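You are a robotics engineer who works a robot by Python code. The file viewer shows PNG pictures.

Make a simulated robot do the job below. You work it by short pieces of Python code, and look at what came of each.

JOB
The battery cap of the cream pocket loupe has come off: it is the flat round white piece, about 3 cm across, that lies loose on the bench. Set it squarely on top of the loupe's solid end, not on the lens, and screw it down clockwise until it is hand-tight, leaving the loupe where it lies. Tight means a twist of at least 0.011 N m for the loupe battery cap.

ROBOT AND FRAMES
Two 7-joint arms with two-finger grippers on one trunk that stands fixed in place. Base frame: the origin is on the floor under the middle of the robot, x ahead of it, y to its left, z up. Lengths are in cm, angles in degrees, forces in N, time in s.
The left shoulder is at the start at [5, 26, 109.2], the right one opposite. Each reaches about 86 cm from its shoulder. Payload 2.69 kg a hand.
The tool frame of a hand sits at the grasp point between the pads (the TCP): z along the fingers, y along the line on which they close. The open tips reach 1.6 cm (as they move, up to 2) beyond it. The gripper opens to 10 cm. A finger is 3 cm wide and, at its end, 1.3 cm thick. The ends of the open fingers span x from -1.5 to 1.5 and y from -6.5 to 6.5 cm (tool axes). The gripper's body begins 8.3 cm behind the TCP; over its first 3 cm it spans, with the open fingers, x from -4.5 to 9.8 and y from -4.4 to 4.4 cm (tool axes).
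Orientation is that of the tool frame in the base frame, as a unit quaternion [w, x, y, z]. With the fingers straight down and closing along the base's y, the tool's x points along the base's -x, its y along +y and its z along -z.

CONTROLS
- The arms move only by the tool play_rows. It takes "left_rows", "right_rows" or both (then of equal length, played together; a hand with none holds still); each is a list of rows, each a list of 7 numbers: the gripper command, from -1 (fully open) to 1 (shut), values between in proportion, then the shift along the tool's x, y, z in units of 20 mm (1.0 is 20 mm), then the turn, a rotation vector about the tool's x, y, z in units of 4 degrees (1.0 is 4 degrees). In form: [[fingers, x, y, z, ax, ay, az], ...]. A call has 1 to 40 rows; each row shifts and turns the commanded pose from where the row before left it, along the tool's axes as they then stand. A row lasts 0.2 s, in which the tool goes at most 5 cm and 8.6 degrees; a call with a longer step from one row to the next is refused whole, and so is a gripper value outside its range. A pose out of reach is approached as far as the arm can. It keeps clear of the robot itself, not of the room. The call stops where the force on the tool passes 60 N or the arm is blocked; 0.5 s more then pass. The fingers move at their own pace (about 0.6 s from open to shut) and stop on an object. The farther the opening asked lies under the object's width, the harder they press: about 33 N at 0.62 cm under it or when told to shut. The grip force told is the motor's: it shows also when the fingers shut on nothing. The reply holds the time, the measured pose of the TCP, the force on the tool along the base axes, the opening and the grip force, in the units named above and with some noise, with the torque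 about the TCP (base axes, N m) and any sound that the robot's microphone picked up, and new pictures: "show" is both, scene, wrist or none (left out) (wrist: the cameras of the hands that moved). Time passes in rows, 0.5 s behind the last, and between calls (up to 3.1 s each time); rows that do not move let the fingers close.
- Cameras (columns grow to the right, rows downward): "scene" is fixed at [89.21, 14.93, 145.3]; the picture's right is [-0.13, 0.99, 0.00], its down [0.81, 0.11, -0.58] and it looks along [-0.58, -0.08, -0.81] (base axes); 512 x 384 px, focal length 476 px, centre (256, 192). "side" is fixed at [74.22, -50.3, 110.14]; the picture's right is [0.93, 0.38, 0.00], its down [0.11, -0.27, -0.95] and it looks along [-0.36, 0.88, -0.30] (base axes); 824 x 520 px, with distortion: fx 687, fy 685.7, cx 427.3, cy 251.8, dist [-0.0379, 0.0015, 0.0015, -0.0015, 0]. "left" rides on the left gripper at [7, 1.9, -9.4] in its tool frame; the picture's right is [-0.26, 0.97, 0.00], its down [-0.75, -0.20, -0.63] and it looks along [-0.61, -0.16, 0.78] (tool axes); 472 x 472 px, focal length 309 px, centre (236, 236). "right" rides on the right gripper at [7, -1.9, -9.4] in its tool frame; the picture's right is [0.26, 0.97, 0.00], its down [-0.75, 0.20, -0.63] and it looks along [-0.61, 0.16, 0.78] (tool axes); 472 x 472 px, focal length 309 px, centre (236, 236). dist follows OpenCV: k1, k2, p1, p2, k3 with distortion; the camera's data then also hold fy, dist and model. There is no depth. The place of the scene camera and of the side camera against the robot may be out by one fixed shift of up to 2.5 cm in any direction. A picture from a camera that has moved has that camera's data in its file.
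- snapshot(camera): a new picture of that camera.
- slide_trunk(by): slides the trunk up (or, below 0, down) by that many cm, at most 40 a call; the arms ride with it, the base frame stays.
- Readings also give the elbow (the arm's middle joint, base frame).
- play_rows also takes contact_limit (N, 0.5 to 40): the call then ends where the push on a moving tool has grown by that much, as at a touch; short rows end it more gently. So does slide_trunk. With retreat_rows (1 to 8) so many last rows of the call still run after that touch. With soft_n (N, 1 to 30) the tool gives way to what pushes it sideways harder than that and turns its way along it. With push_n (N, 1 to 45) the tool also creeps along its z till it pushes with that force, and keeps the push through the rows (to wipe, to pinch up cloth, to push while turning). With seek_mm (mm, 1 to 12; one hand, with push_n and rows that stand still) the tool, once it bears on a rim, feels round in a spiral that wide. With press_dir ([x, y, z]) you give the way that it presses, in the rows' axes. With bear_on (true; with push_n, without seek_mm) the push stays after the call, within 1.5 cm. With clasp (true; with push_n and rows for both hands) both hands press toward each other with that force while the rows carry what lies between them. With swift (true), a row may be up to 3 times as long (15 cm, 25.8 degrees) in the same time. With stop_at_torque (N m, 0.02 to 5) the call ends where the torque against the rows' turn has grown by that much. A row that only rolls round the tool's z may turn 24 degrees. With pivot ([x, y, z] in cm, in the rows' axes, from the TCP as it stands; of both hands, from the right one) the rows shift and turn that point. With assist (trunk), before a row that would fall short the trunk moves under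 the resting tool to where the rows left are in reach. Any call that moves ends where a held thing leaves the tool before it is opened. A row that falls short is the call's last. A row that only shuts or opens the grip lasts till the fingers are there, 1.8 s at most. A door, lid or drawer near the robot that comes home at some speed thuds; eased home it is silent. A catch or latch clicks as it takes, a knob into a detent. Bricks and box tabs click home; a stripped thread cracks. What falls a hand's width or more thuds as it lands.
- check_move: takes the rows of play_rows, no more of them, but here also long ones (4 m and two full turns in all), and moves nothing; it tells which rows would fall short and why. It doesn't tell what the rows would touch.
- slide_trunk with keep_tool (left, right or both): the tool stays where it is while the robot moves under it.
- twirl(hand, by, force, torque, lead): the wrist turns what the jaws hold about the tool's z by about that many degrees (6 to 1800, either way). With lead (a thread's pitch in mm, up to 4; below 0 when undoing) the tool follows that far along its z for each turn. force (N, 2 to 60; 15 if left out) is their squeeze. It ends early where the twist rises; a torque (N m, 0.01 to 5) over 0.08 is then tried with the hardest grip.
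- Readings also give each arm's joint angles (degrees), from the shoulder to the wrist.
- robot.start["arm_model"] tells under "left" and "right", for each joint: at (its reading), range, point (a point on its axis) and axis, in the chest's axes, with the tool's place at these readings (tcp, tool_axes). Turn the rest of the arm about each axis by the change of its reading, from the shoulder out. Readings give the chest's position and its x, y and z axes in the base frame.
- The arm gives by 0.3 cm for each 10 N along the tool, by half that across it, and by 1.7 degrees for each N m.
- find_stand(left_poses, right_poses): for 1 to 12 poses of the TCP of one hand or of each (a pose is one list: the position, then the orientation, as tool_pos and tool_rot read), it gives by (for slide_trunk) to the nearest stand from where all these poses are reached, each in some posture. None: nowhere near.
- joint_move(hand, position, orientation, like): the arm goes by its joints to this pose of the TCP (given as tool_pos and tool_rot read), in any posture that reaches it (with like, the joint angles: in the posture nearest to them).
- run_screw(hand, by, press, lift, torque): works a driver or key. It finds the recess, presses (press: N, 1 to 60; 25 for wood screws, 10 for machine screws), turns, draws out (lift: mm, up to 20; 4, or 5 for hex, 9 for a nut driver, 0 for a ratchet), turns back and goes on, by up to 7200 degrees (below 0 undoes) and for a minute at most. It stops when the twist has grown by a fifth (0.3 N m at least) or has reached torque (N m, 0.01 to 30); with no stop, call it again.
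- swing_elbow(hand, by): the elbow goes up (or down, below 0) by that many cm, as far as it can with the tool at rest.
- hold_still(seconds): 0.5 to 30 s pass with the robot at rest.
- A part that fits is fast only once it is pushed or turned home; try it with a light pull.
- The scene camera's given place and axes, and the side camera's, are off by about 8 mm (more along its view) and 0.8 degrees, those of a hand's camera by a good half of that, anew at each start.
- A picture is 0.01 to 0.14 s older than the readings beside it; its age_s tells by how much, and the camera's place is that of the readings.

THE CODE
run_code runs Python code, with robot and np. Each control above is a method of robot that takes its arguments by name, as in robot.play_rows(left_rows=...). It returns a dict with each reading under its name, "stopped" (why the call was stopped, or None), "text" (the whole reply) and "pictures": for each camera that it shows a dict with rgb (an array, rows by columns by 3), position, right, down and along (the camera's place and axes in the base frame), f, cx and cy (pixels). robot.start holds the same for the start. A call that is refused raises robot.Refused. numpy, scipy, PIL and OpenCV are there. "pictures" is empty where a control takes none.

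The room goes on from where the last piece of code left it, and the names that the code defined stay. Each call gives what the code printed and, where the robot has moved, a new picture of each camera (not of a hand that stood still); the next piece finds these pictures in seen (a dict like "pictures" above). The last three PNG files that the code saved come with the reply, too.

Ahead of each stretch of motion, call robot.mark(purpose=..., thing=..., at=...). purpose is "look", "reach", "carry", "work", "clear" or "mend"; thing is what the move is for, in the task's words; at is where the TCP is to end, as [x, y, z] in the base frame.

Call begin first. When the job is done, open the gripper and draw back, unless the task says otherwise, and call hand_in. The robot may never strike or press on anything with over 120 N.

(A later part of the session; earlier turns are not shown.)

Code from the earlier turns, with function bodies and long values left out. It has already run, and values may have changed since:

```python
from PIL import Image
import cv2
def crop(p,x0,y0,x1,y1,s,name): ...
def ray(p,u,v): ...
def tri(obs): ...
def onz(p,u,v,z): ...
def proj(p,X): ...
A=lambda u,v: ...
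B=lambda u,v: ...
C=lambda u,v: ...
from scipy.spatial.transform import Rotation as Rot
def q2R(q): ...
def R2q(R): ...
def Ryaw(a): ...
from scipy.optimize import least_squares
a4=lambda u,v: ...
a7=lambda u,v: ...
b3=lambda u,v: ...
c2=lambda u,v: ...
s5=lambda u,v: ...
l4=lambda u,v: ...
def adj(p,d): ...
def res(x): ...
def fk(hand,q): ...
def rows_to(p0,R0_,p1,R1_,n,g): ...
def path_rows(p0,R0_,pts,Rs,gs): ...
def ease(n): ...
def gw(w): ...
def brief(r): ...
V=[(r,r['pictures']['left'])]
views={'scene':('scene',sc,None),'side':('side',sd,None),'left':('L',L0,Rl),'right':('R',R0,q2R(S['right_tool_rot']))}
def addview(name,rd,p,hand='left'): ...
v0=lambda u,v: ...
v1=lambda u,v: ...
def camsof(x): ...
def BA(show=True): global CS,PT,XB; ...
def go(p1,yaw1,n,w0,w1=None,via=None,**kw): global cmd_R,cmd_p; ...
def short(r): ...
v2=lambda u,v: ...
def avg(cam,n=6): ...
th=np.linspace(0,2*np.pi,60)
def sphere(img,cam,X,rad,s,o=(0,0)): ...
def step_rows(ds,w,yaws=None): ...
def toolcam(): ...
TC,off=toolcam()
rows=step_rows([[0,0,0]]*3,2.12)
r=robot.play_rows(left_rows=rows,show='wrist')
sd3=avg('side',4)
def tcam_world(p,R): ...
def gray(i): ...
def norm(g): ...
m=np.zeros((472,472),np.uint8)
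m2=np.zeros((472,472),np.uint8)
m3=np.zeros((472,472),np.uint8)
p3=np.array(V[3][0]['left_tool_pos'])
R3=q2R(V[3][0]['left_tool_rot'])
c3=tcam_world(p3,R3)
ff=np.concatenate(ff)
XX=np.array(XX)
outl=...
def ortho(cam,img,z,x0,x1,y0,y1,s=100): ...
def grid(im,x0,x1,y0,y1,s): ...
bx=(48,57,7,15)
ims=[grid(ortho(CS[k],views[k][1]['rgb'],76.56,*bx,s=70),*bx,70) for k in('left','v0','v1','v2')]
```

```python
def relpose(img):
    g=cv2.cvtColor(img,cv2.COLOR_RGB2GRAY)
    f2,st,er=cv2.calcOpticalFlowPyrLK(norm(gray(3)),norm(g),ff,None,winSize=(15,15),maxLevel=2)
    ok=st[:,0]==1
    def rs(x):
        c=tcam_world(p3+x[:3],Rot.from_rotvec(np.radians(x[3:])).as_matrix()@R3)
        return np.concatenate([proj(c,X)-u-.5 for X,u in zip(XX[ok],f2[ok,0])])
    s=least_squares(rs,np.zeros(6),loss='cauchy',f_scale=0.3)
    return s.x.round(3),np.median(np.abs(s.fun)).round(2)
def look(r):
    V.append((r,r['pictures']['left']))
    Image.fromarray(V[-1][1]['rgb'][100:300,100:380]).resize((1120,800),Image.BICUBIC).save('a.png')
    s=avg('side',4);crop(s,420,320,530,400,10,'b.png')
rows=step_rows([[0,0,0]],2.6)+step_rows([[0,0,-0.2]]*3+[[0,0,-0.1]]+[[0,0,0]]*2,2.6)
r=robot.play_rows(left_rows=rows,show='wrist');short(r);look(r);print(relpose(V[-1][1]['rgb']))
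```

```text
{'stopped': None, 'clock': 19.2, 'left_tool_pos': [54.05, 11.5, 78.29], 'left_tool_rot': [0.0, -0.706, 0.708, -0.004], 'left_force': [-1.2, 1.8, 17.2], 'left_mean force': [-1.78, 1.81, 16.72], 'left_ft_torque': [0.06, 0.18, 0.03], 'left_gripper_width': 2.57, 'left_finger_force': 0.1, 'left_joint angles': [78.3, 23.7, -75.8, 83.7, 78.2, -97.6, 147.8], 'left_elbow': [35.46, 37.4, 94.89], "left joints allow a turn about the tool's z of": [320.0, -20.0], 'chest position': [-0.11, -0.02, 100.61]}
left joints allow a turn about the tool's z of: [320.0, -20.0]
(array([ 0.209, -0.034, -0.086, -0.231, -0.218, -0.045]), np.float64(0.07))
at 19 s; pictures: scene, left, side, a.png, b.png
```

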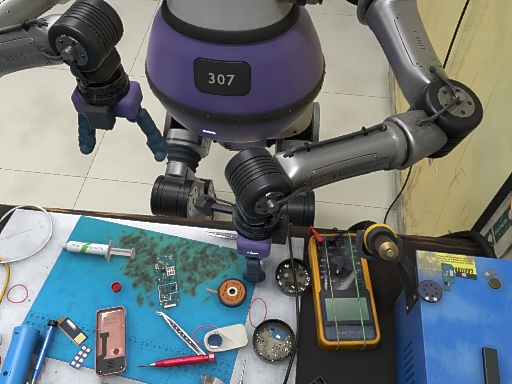

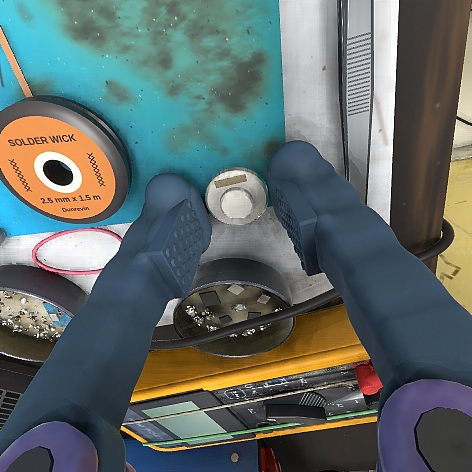

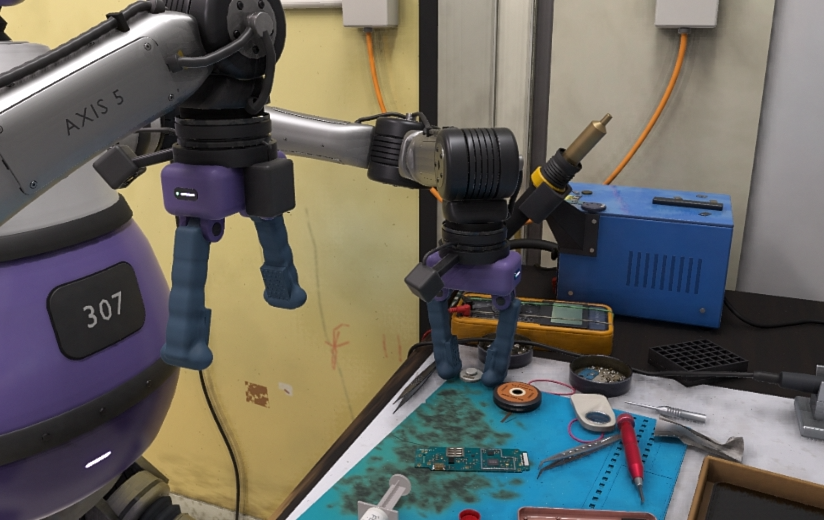

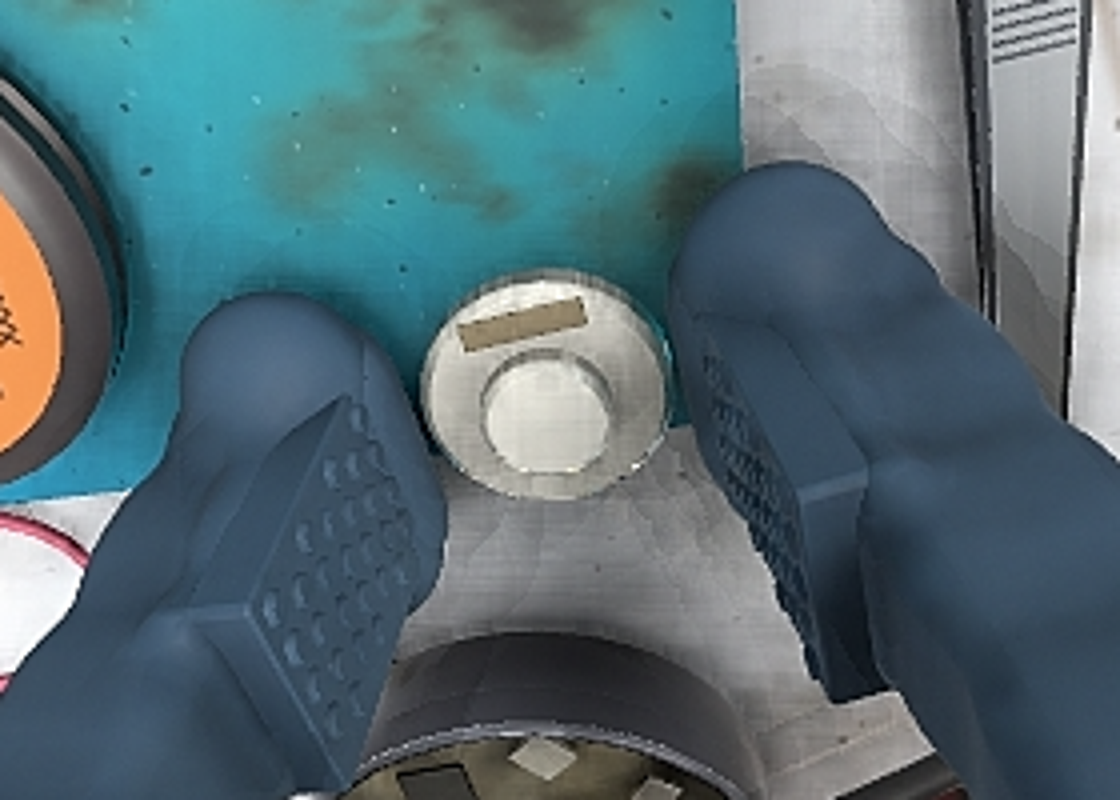

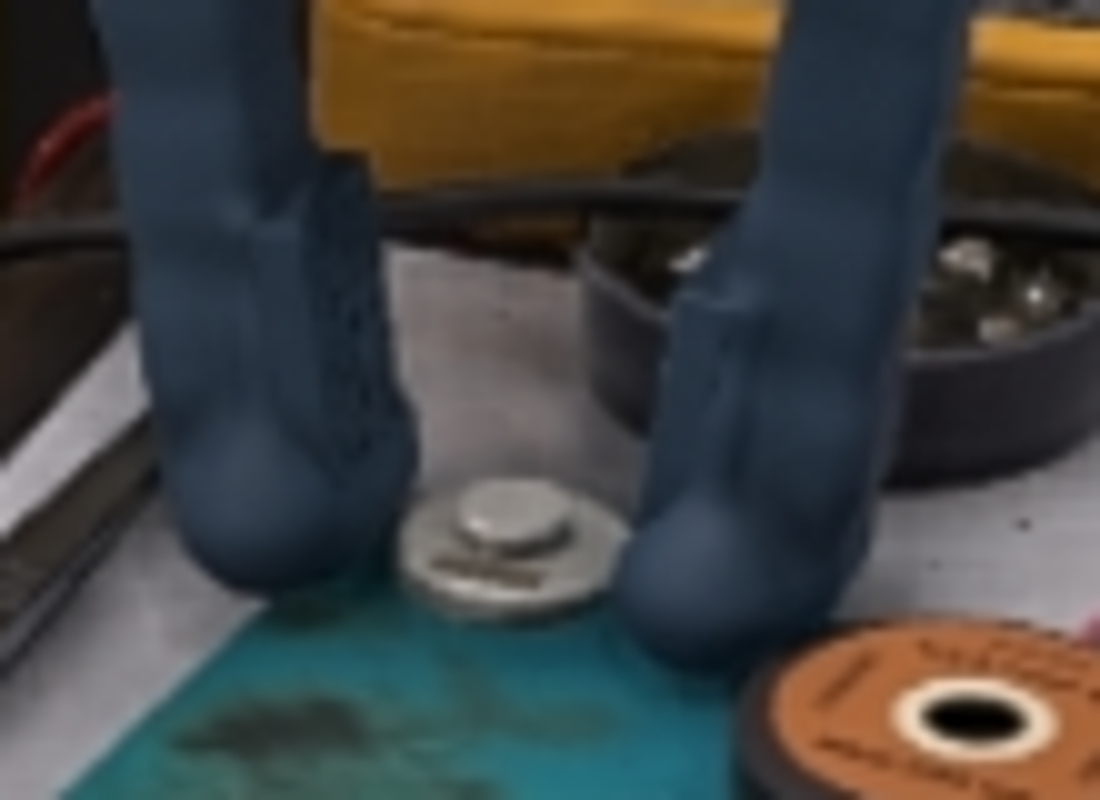

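```python
rows=step_rows([[0,0,-0.2],[0,0,-0.1]],2.6)+step_rows([[0,0,0]]*3,2.2)
r=robot.play_rows(left_rows=rows,show='wrist');short(r);look(r);print(relpose(V[-1][1]['rgb']))
```

```text
{'stopped': None, 'clock': 21.1, 'left_tool_pos': [53.77, 11.52, 78.43], 'left_tool_rot': [-0.001, -0.706, 0.708, -0.002], 'left_force': [-8.1, 4.0, 22.6], 'left_mean force': [-3.58, 1.62, 24.91], 'left_ft_torque': [0.0, 0.08, 0.01], 'left_gripper_width': 2.1, 'left_finger_force': 0.4, 'left_joint angles': [78.1, 23.5, -75.8, 83.6, 78.3, -97.9, 147.7], 'left_elbow': [35.45, 37.08, 94.85], "left joints allow a turn about the tool's z of": [320.0, -20.0], 'chest position': [-0.14, -0.02, 100.55]}
left joints allow a turn about the tool's z of: [320.0, -20.0]
(array([-0.007, -0.052, -0.086, -0.529, -0.483, -0.364]), np.float64(0.13))
at 21 s; pictures: scene, left, side, a.png, b.png
```

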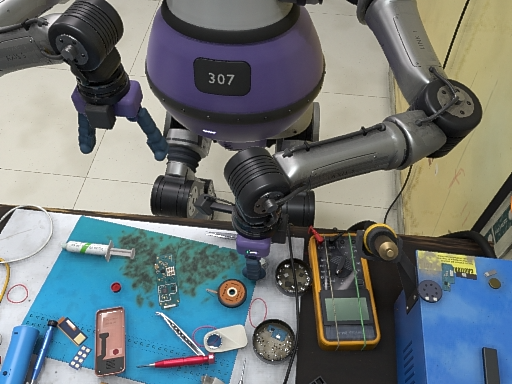

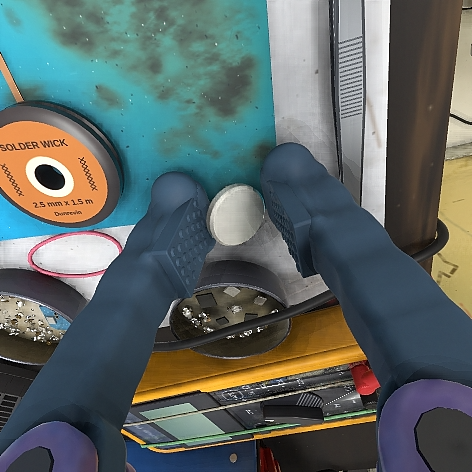

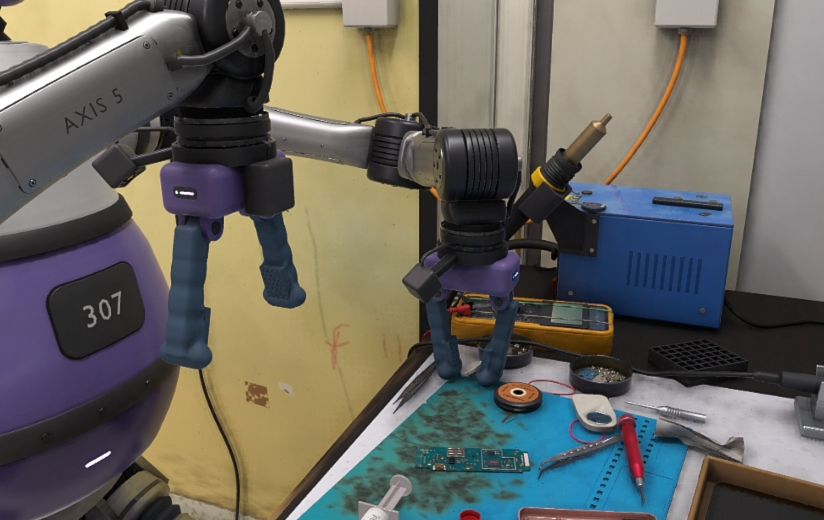

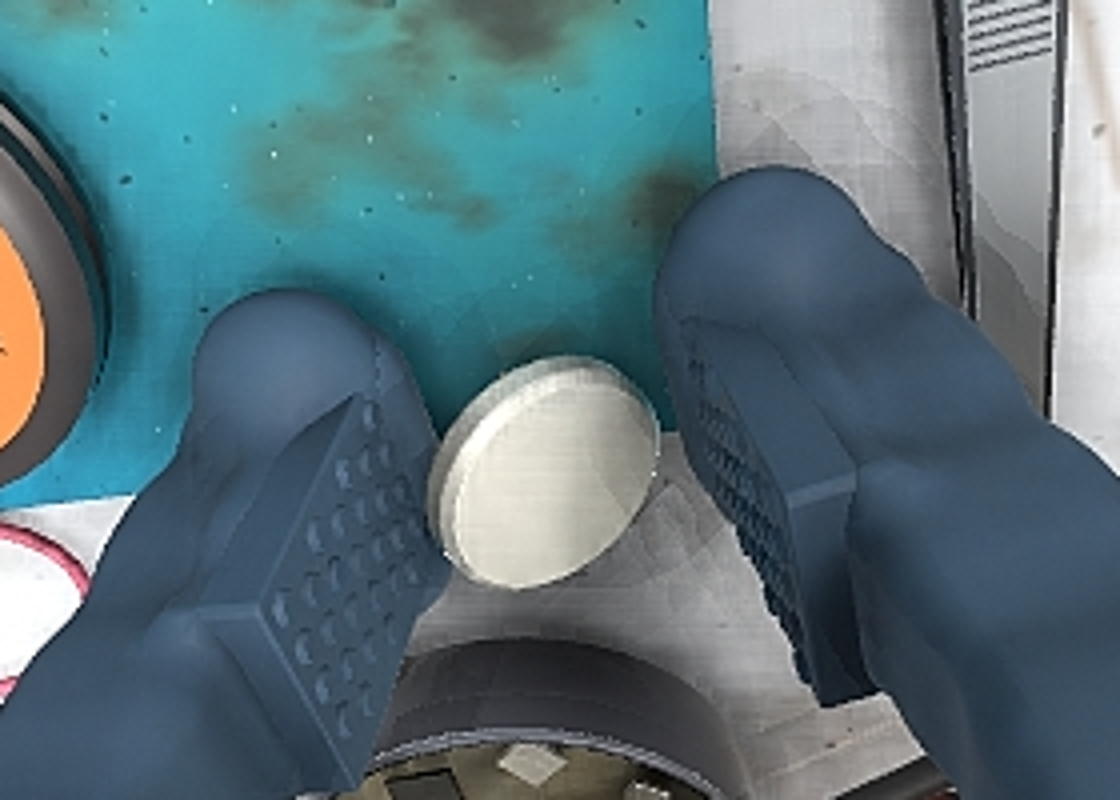

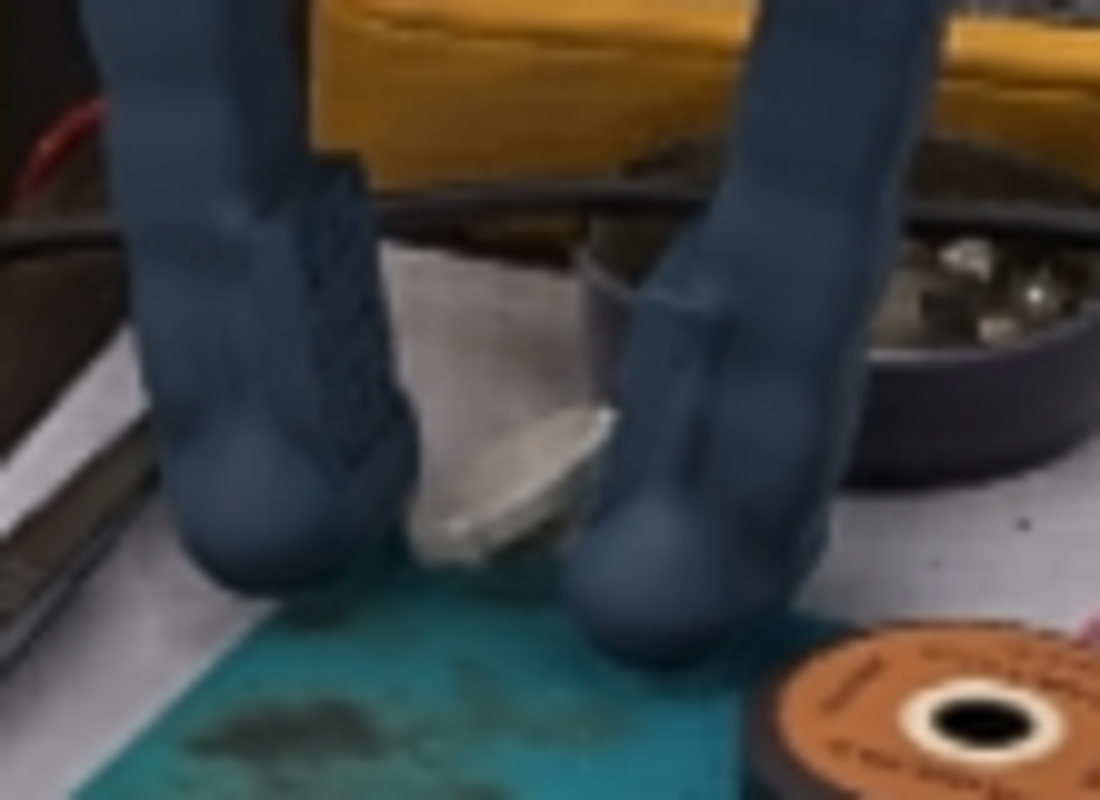

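```python
lp=avg('left',4);sp=avg('side',6)
crop(lp,190,170,290,265,11,'a.png');crop(sp,445,340,500,390,20,'b.png')
print(relpose(lp['rgb']))
```

```text
(array([-0.117, -0.063, -0.14 , -0.1  , -0.201, -0.314]), np.float64(0.16))
at 21 s; pictures: a.png, b.png
```

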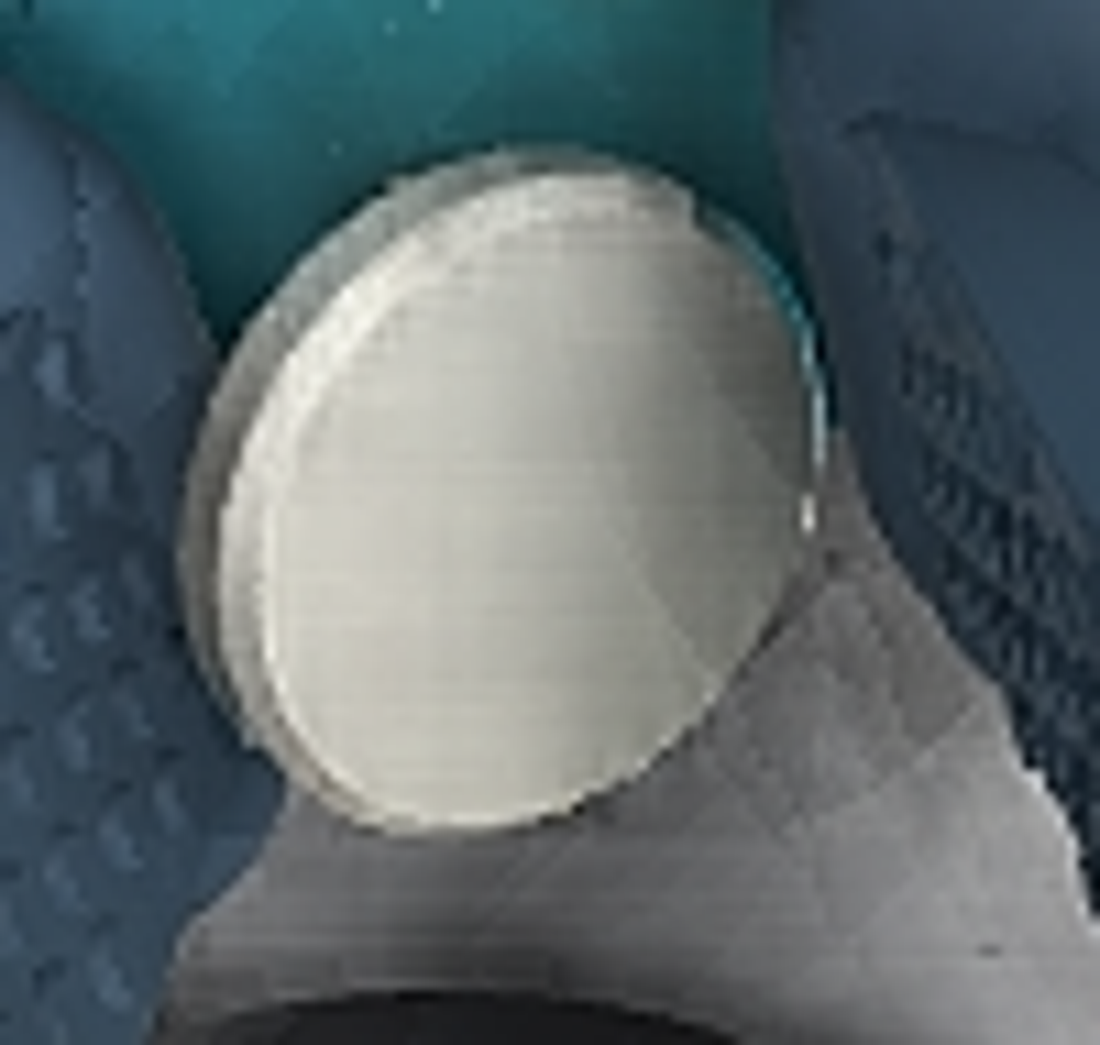

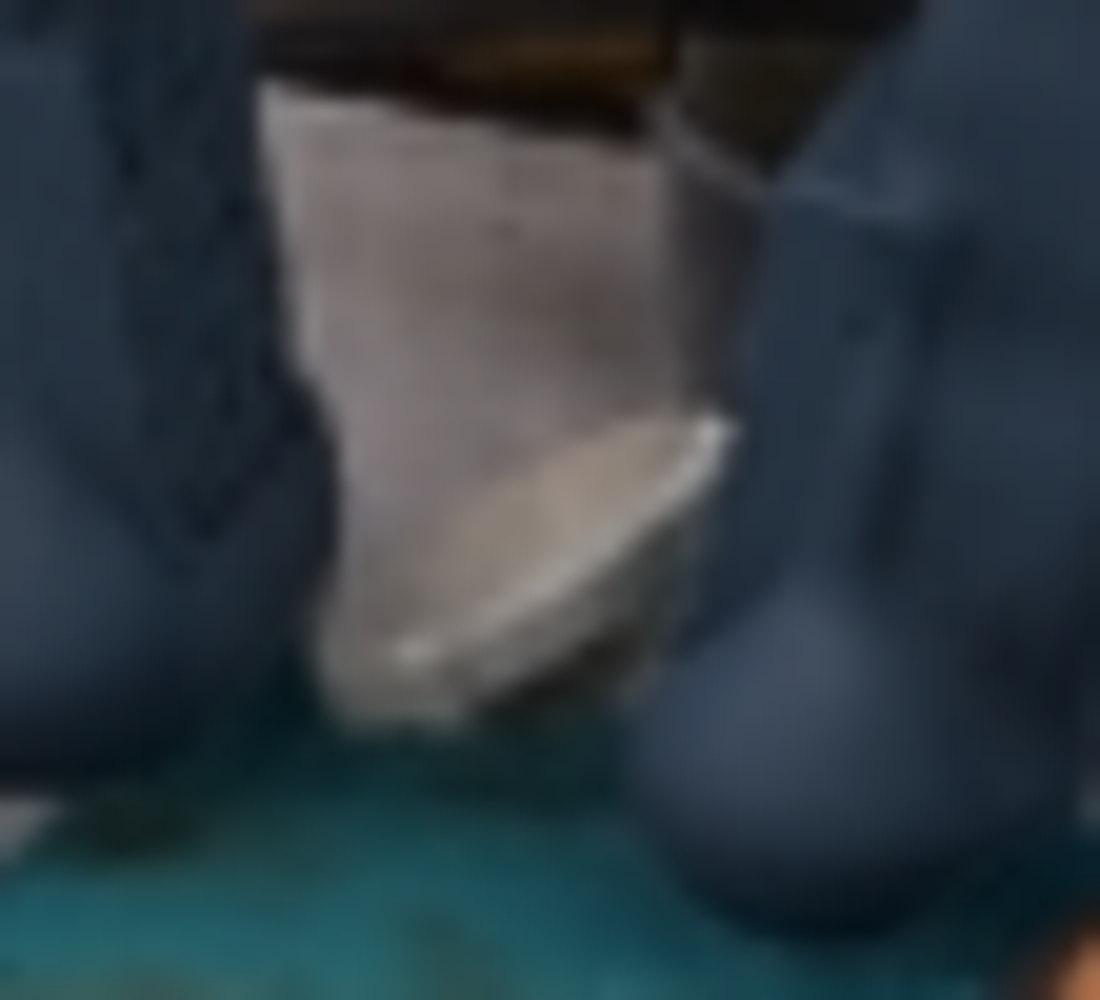

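```python
face=[(265,590),(275,480),(320,370),(400,280),(490,220),(590,200),(700,225),(780,290),(818,400),(808,520),(760,640),(680,730),(570,805),(450,830),(350,795),(285,700)]
ch=[(222,560),(250,420),(340,290),(470,200),(580,172)]
far=[(182,560),(225,375),(300,260),(400,180),(530,145)]
def cres(cam,pts,c,n,rad):
    out=[]
    for u,v in pts:
        o,d=ray(cam,u,v);X=o+d*((c-o)@n)/(d@n);out.append(np.linalg.norm(X-c)-rad)
    return out
t11=lambda L:[(190+u/11,170+v/11) for u,v in L]
def rs(x):
    c=x[:3];n=np.array([x[3],x[4],-1]);n/=np.linalg.norm(n)
    return cres(TC,t11(face),c,n,x[5])+cres(TC,t11(ch),c-n*x[6],n,1.25)+cres(TC,t11(far),c-n*x[7],n,1.25)+[(x[6]-0.1)*0.3]
s=least_squares(rs,[-0.5,0,1,0.1,0.7,1.15,0.1,0.35]);x=s.x;print(x.round(2),s.fun.round(2))
n=np.array([x[3],x[4],-1]);n/=np.linalg.norm(n);print('normal (tool)',n.round(2),'tilt',np.degrees(np.arccos(-n[2])))
ptn=p3+np.array([-0.06,-0.06,-0.11]);Rn=q2R(V[-1][0]['left_tool_rot'])
cw=ptn+Rn@x[:3];nw=Rn@n;print(cw.round(2),nw.round(2))
def circ(c,n,rad):
    a=np.cross(n,[0.3,0.1,1]);a/=np.linalg.norm(a);b=np.cross(n,a);return np.array([c+rad*(a*np.cos(t)+b*np.sin(t)) for t in th])
im=cv2.resize(sp['rgb'][340:390,445:500],None,fx=20,fy=20,interpolation=cv2.INTER_CUBIC)
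for zz,rad in((0,x[5]),(x[7],1.25),(0.8,0.58)):
    Cc=circ(cw-nw*zz,nw,rad);print(zz,'low',Cc[Cc[:,2].argmin()].round(2),'high',Cc[Cc[:,2].argmax()].round(2),'xrange',Cc[Cc[:,0].argmin()].round(2),Cc[Cc[:,0].argmax()].round(2))
    for X in Cc: cv2.circle(im,tuple(((proj(CS['side'],X)-[445,340])*20).round().astype(int).tolist()),2,(255,0,0),-1)
Image.fromarray(im).save('b.png')
```

```text
[-0.51 -0.04  0.9   0.02  0.69  1.18  0.12  0.41] [-0.03 -0.01  0.02  0.01  0.01 -0.01 -0.02  0.01  0.01  0.    0.01 -0.02
 -0.    0.02  0.02 -0.02  0.    0.02 -0.   -0.02 -0.01  0.   -0.01  0.
  0.01  0.    0.  ]
normal (tool) [ 0.02  0.57 -0.82] tilt 34.42590021553016
[53.76 12.   77.5 ] [-0.57 -0.01  0.82]
0 low [52.79 11.94 76.83] high [54.73 12.   78.17] xrange [52.79 12.06 76.83] [54.73 12.   78.17]
0.409383069286037 low [52.96 11.94 76.45] high [55.02 12.   77.87] xrange [52.96 12.07 76.45] [55.02 12.   77.87]
0.8 low [53.73 11.98 76.51] high [54.69 12.01 77.17] xrange [53.73 12.04 76.51] [54.69 12.01 77.17]
at 21 s; pictures: b.png
```

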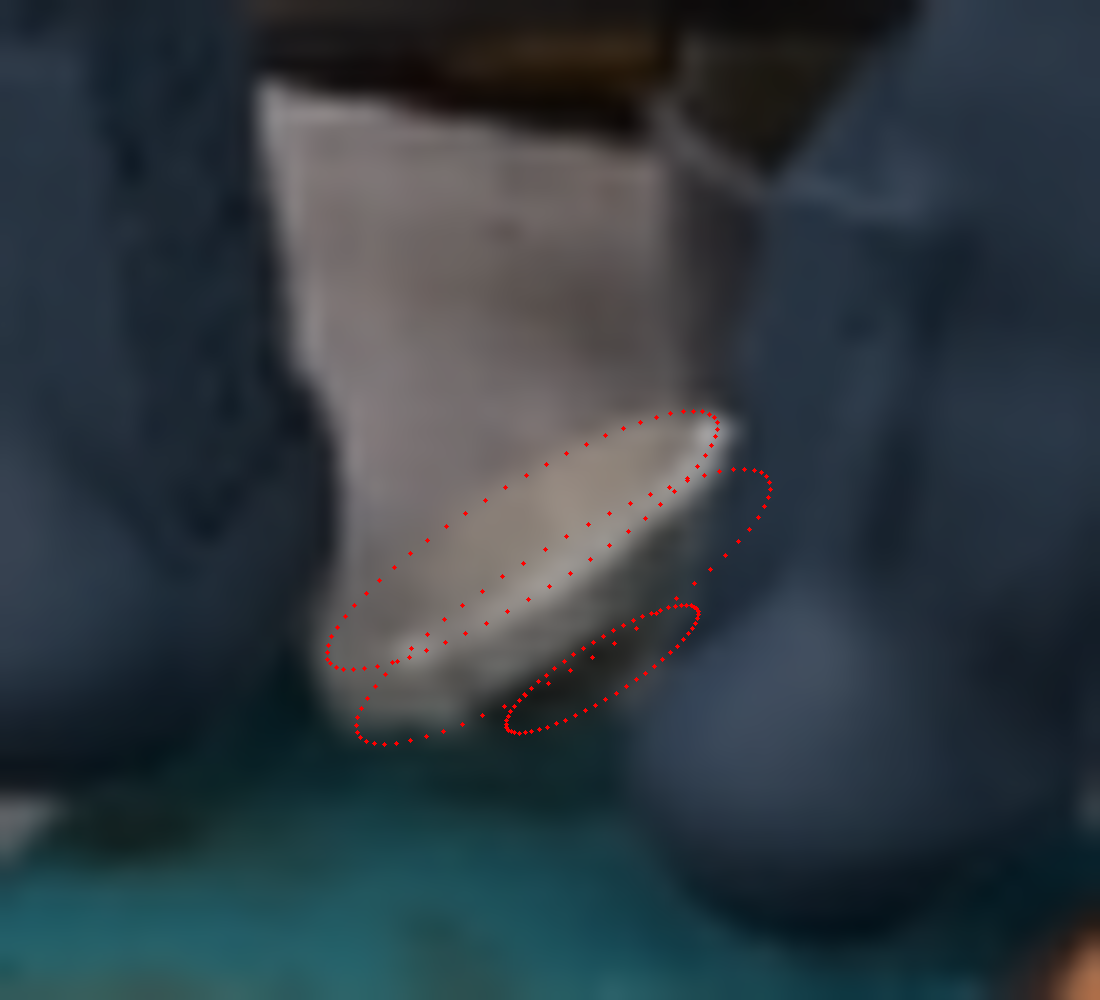

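```python
def look(r,side=(445,335,505,390),z=18,box=(150,130,320,290),zz=6):
    V.append((r,r['pictures']['left']))
    crop(V[-1][1],*box,zz,'a.png')
    global sp
    sp=avg('side',4);crop(sp,*side,z,'b.png')
robot.mark(purpose='mend',thing='loupe battery cap',at=[52.8,11.5,79.2])
rows=step_rows([[-0.1,0,0.25],[-0.08,0,0.35],[-0.05,0,0.35],[0,0,0.2],[0,0,0],[0,0,0]],2.2)
r=robot.play_rows(left_rows=rows,show='wrist');short(r);look(r);print(relpose(V[-1][1]['rgb']))
```

```text
{'stopped': None, 'clock': 23.2, 'left_tool_pos': [53.77, 11.64, 78.4], 'left_tool_rot': [0.001, 0.707, -0.707, 0.002], 'left_force': [-0.3, -0.3, 1.5], 'left_mean force': [-0.08, -0.65, 1.86], 'left_ft_torque': [0.01, -0.03, -0.04], 'left_gripper_width': 2.52, 'left_finger_force': 0.0, 'left_joint angles': [78.2, 23.8, -75.6, 84.4, 78.1, -98.1, 148.4], 'left_elbow': [35.03, 37.5, 94.67], "left joints allow a turn about the tool's z of": [320.0, -20.0], 'chest position': [-0.11, 0.01, 100.56]}
left joints allow a turn about the tool's z of: [320.0, -20.0]
(array([-0.133,  0.03 , -0.089, -0.117, -0.517, -0.01 ]), np.float64(0.2))
at 23 s; pictures: scene, left, side, a.png, b.png
```

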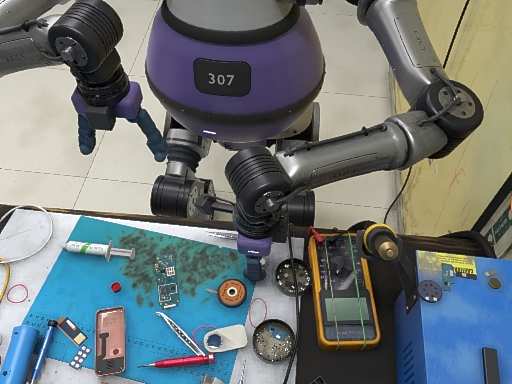

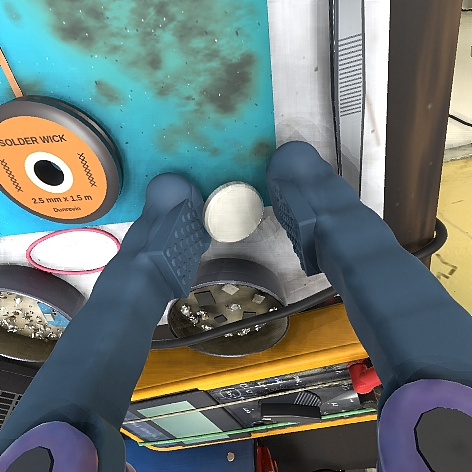

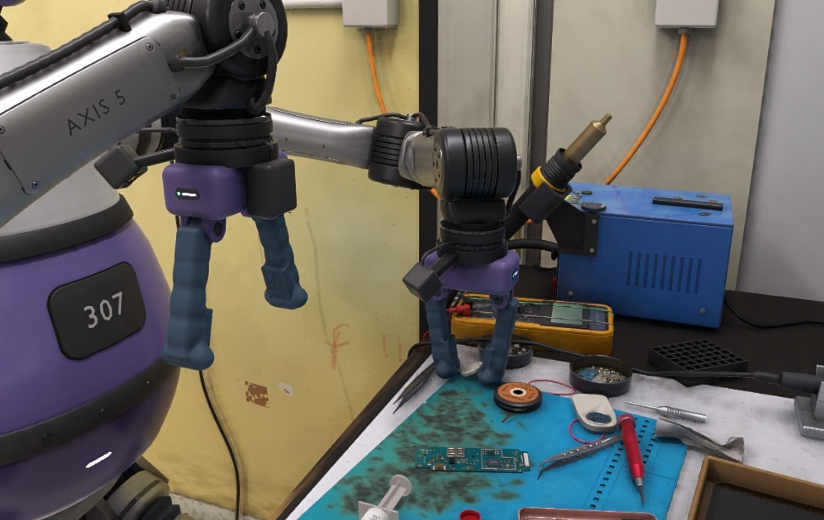

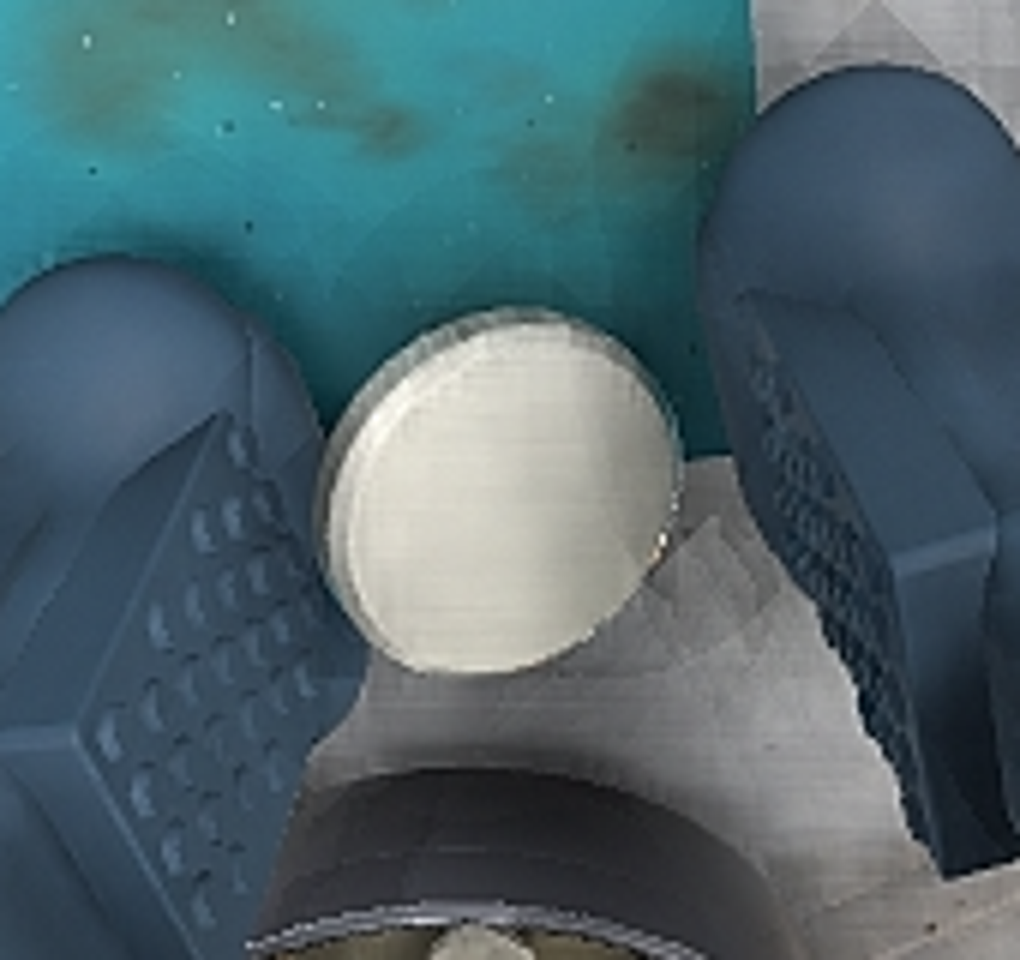

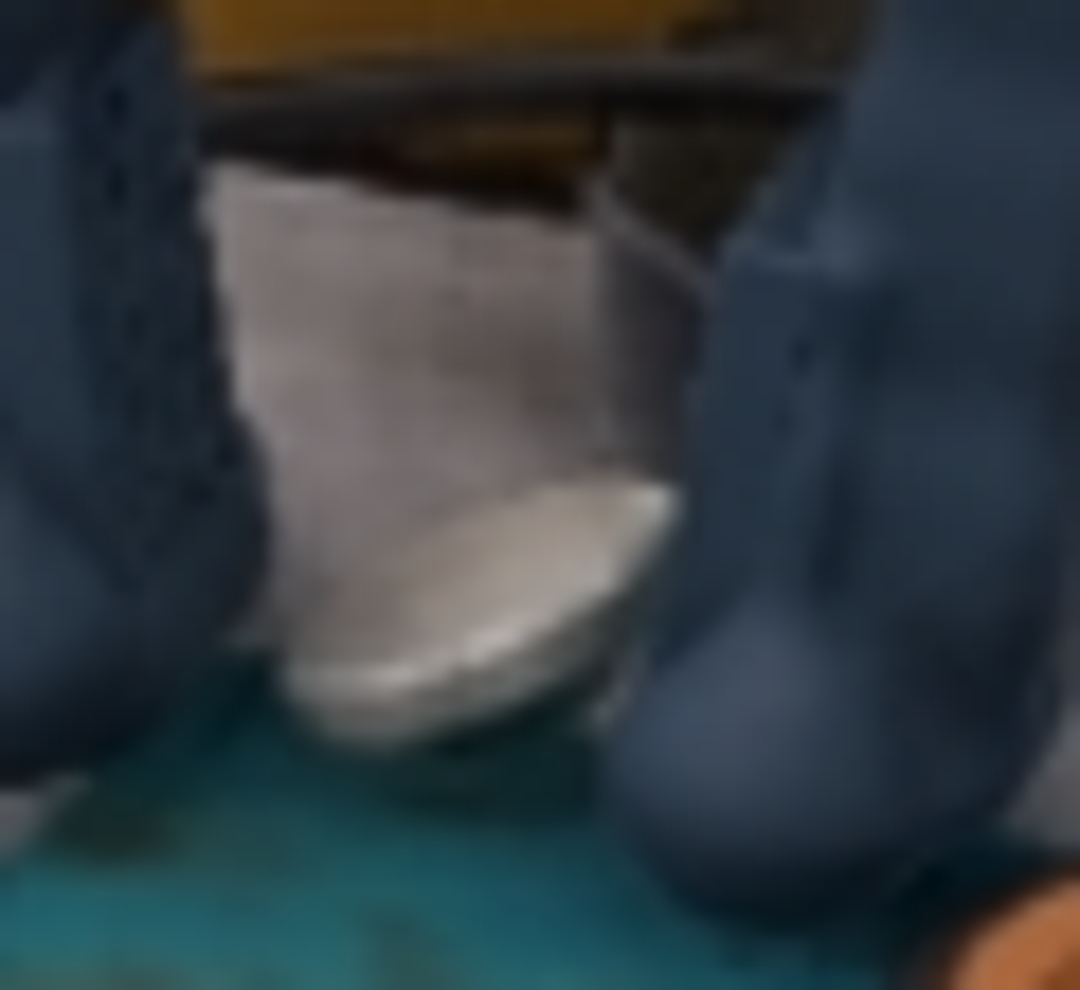

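```python
def fitcap(face,ch,far,T,x0=(-0.5,0,1,0.1,0.5)):
    def rs(x):
        c=x[:3];n=np.array([x[3],x[4],-1]);n/=np.linalg.norm(n)
        return cres(TC,T(face),c,n,1.18)+cres(TC,T(ch),c-n*0.12,n,1.25)+cres(TC,T(far),c-n*0.41,n,1.25)
    s=least_squares(rs,x0);x=s.x;n=np.array([x[3],x[4],-1]);n/=np.linalg.norm(n)
    print(x[:3].round(2),n.round(2),'tilt',np.degrees(np.arccos(-n[2])).round(1),np.abs(s.fun).max().round(2));return x[:3],n
def overlay(cw,nw,side=(445,335,505,390),z=18):
    im=cv2.resize(sp['rgb'][side[1]:side[3],side[0]:side[2]],None,fx=z,fy=z,interpolation=cv2.INTER_CUBIC)
    for zz,rad in((0,1.18),(0.41,1.25),(0.8,0.58)):
        Cc=circ(cw-nw*zz,nw,rad);print(zz,'low',Cc[Cc[:,2].argmin()].round(2),'high',Cc[Cc[:,2].argmax()].round(2))
        for X in Cc: cv2.circle(im,tuple(((proj(CS['side'],X)-side[:2])*z).round().astype(int).tolist()),2,(255,0,0),-1)
    Image.fromarray(im).save('b.png')
t6=lambda L:[(150+u/6,130+v/6) for u,v in L]
c,n=fitcap([(348,520),(360,465),(400,405),(460,355),(530,333),(600,345),(655,395),(680,470),(670,535),(630,595),(560,650),(480,673),(410,655),(365,600)],
 [(328,520),(350,440),(410,370),(500,322)],[(313,515),(340,420),(420,340),(510,307)],t6)
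ptn=np.array([53.72,11.6,78.43]);Rn=q2R(V[-1][0]['left_tool_rot'])
cw=ptn+Rn@c;nw=Rn@n;print(cw,nw);overlay(cw,nw)
lp=avg('left',3);crop(lp,150,130,320,290,6,'a.png')
```

```text
[-0.42 -0.16  0.99] [ 0.04  0.44 -0.9 ] tilt 26.0 0.04
[53.87937041 12.01928853 77.44197364] [-0.43840806 -0.03629935  0.89804272]
0 low [52.83 11.9  76.92] high [54.94 12.07 77.96]
0.41 low [52.94 11.91 76.52] high [55.18 12.09 77.62]
0.8 low [53.71 11.99 76.47] high [54.75 12.07 76.98]
at 23 s; pictures: b.png, a.png
```

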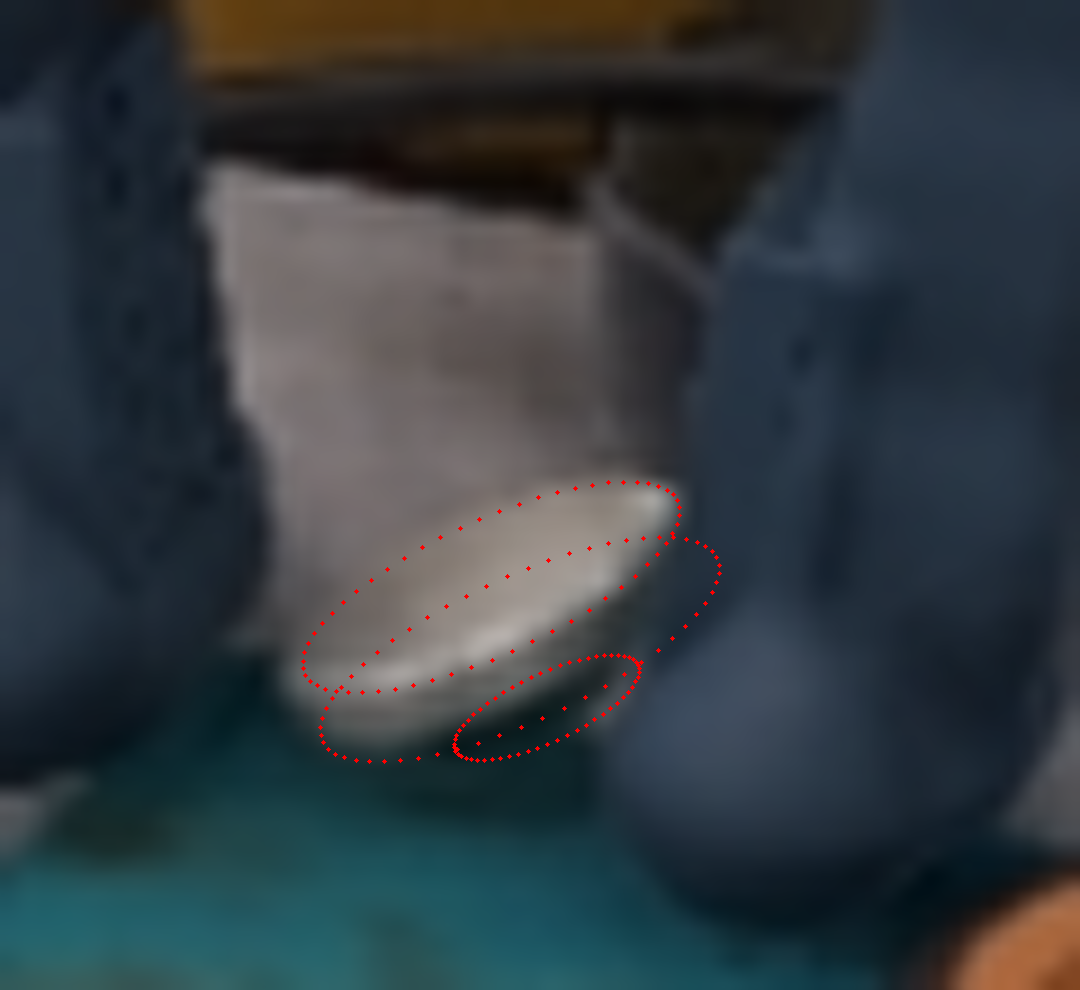

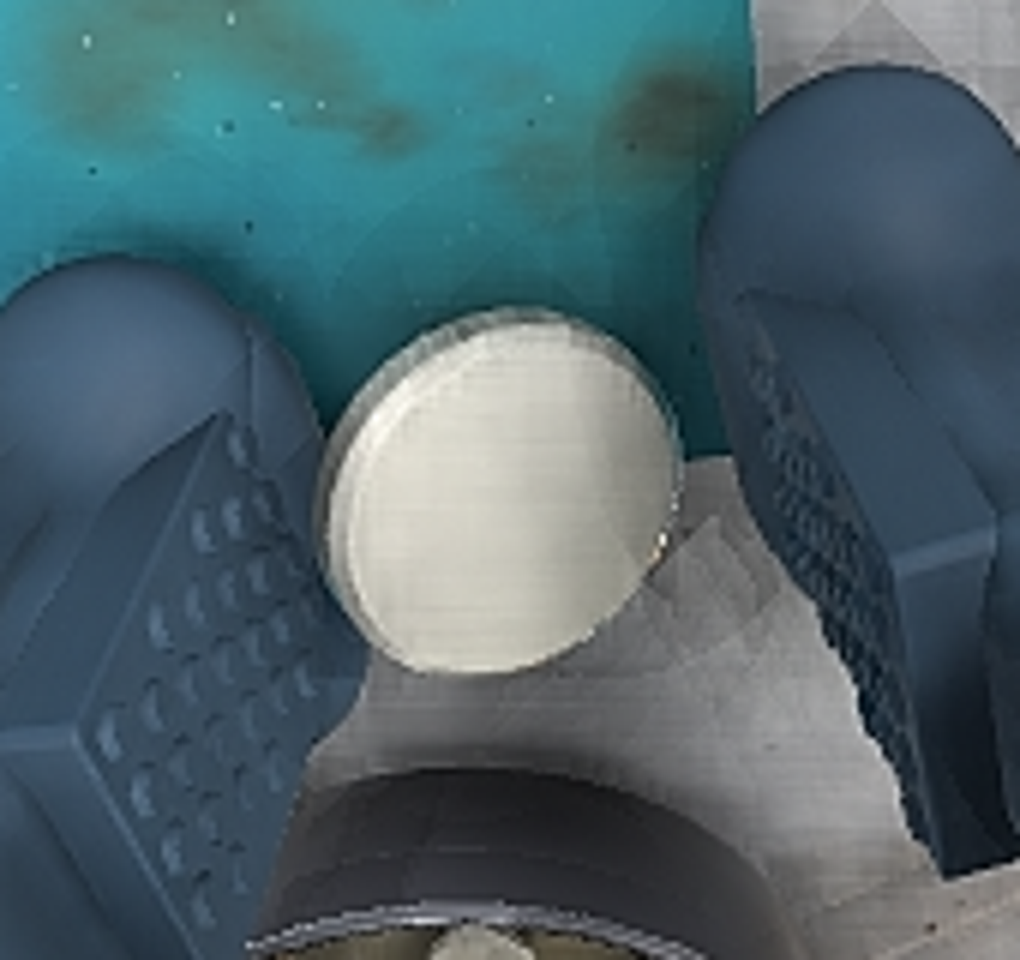

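```python
rows=step_rows([[-0.02,0,0.09],[-0.1,0,0.11],[-0.09,0,0.12],[-0.09,0,0.12],[-0.1,0,0.11]],2.52)
r=robot.play_rows(left_rows=rows,show='wrist');short(r);look(r);print(relpose(V[-1][1]['rgb']))
```

```text
{'stopped': None, 'clock': 24.6, 'left_tool_pos': [53.18, 11.54, 78.97], 'left_tool_rot': [0.001, 0.707, -0.707, 0.002], 'left_force': [0.2, -0.5, -0.2], 'left_ft_torque': [0.02, -0.02, 0.05], 'left_gripper_width': 2.52, 'left_finger_force': 0.0, 'left_joint angles': [78.3, 24.3, -75.3, 85.7, 78.5, -98.6, 149.3], 'left_elbow': [35.13, 37.82, 94.93], "left joints allow a turn about the tool's z of": [320.0, -20.0], 'chest position': [-0.1, 0.01, 100.56]}
left joints allow a turn about the tool's z of: [320.0, -20.0]
(array([-0.599,  0.044,  0.361,  0.041, -0.661, -0.059]), np.float64(0.26))
at 25 s; pictures: scene, left, side, a.png, b.png
```

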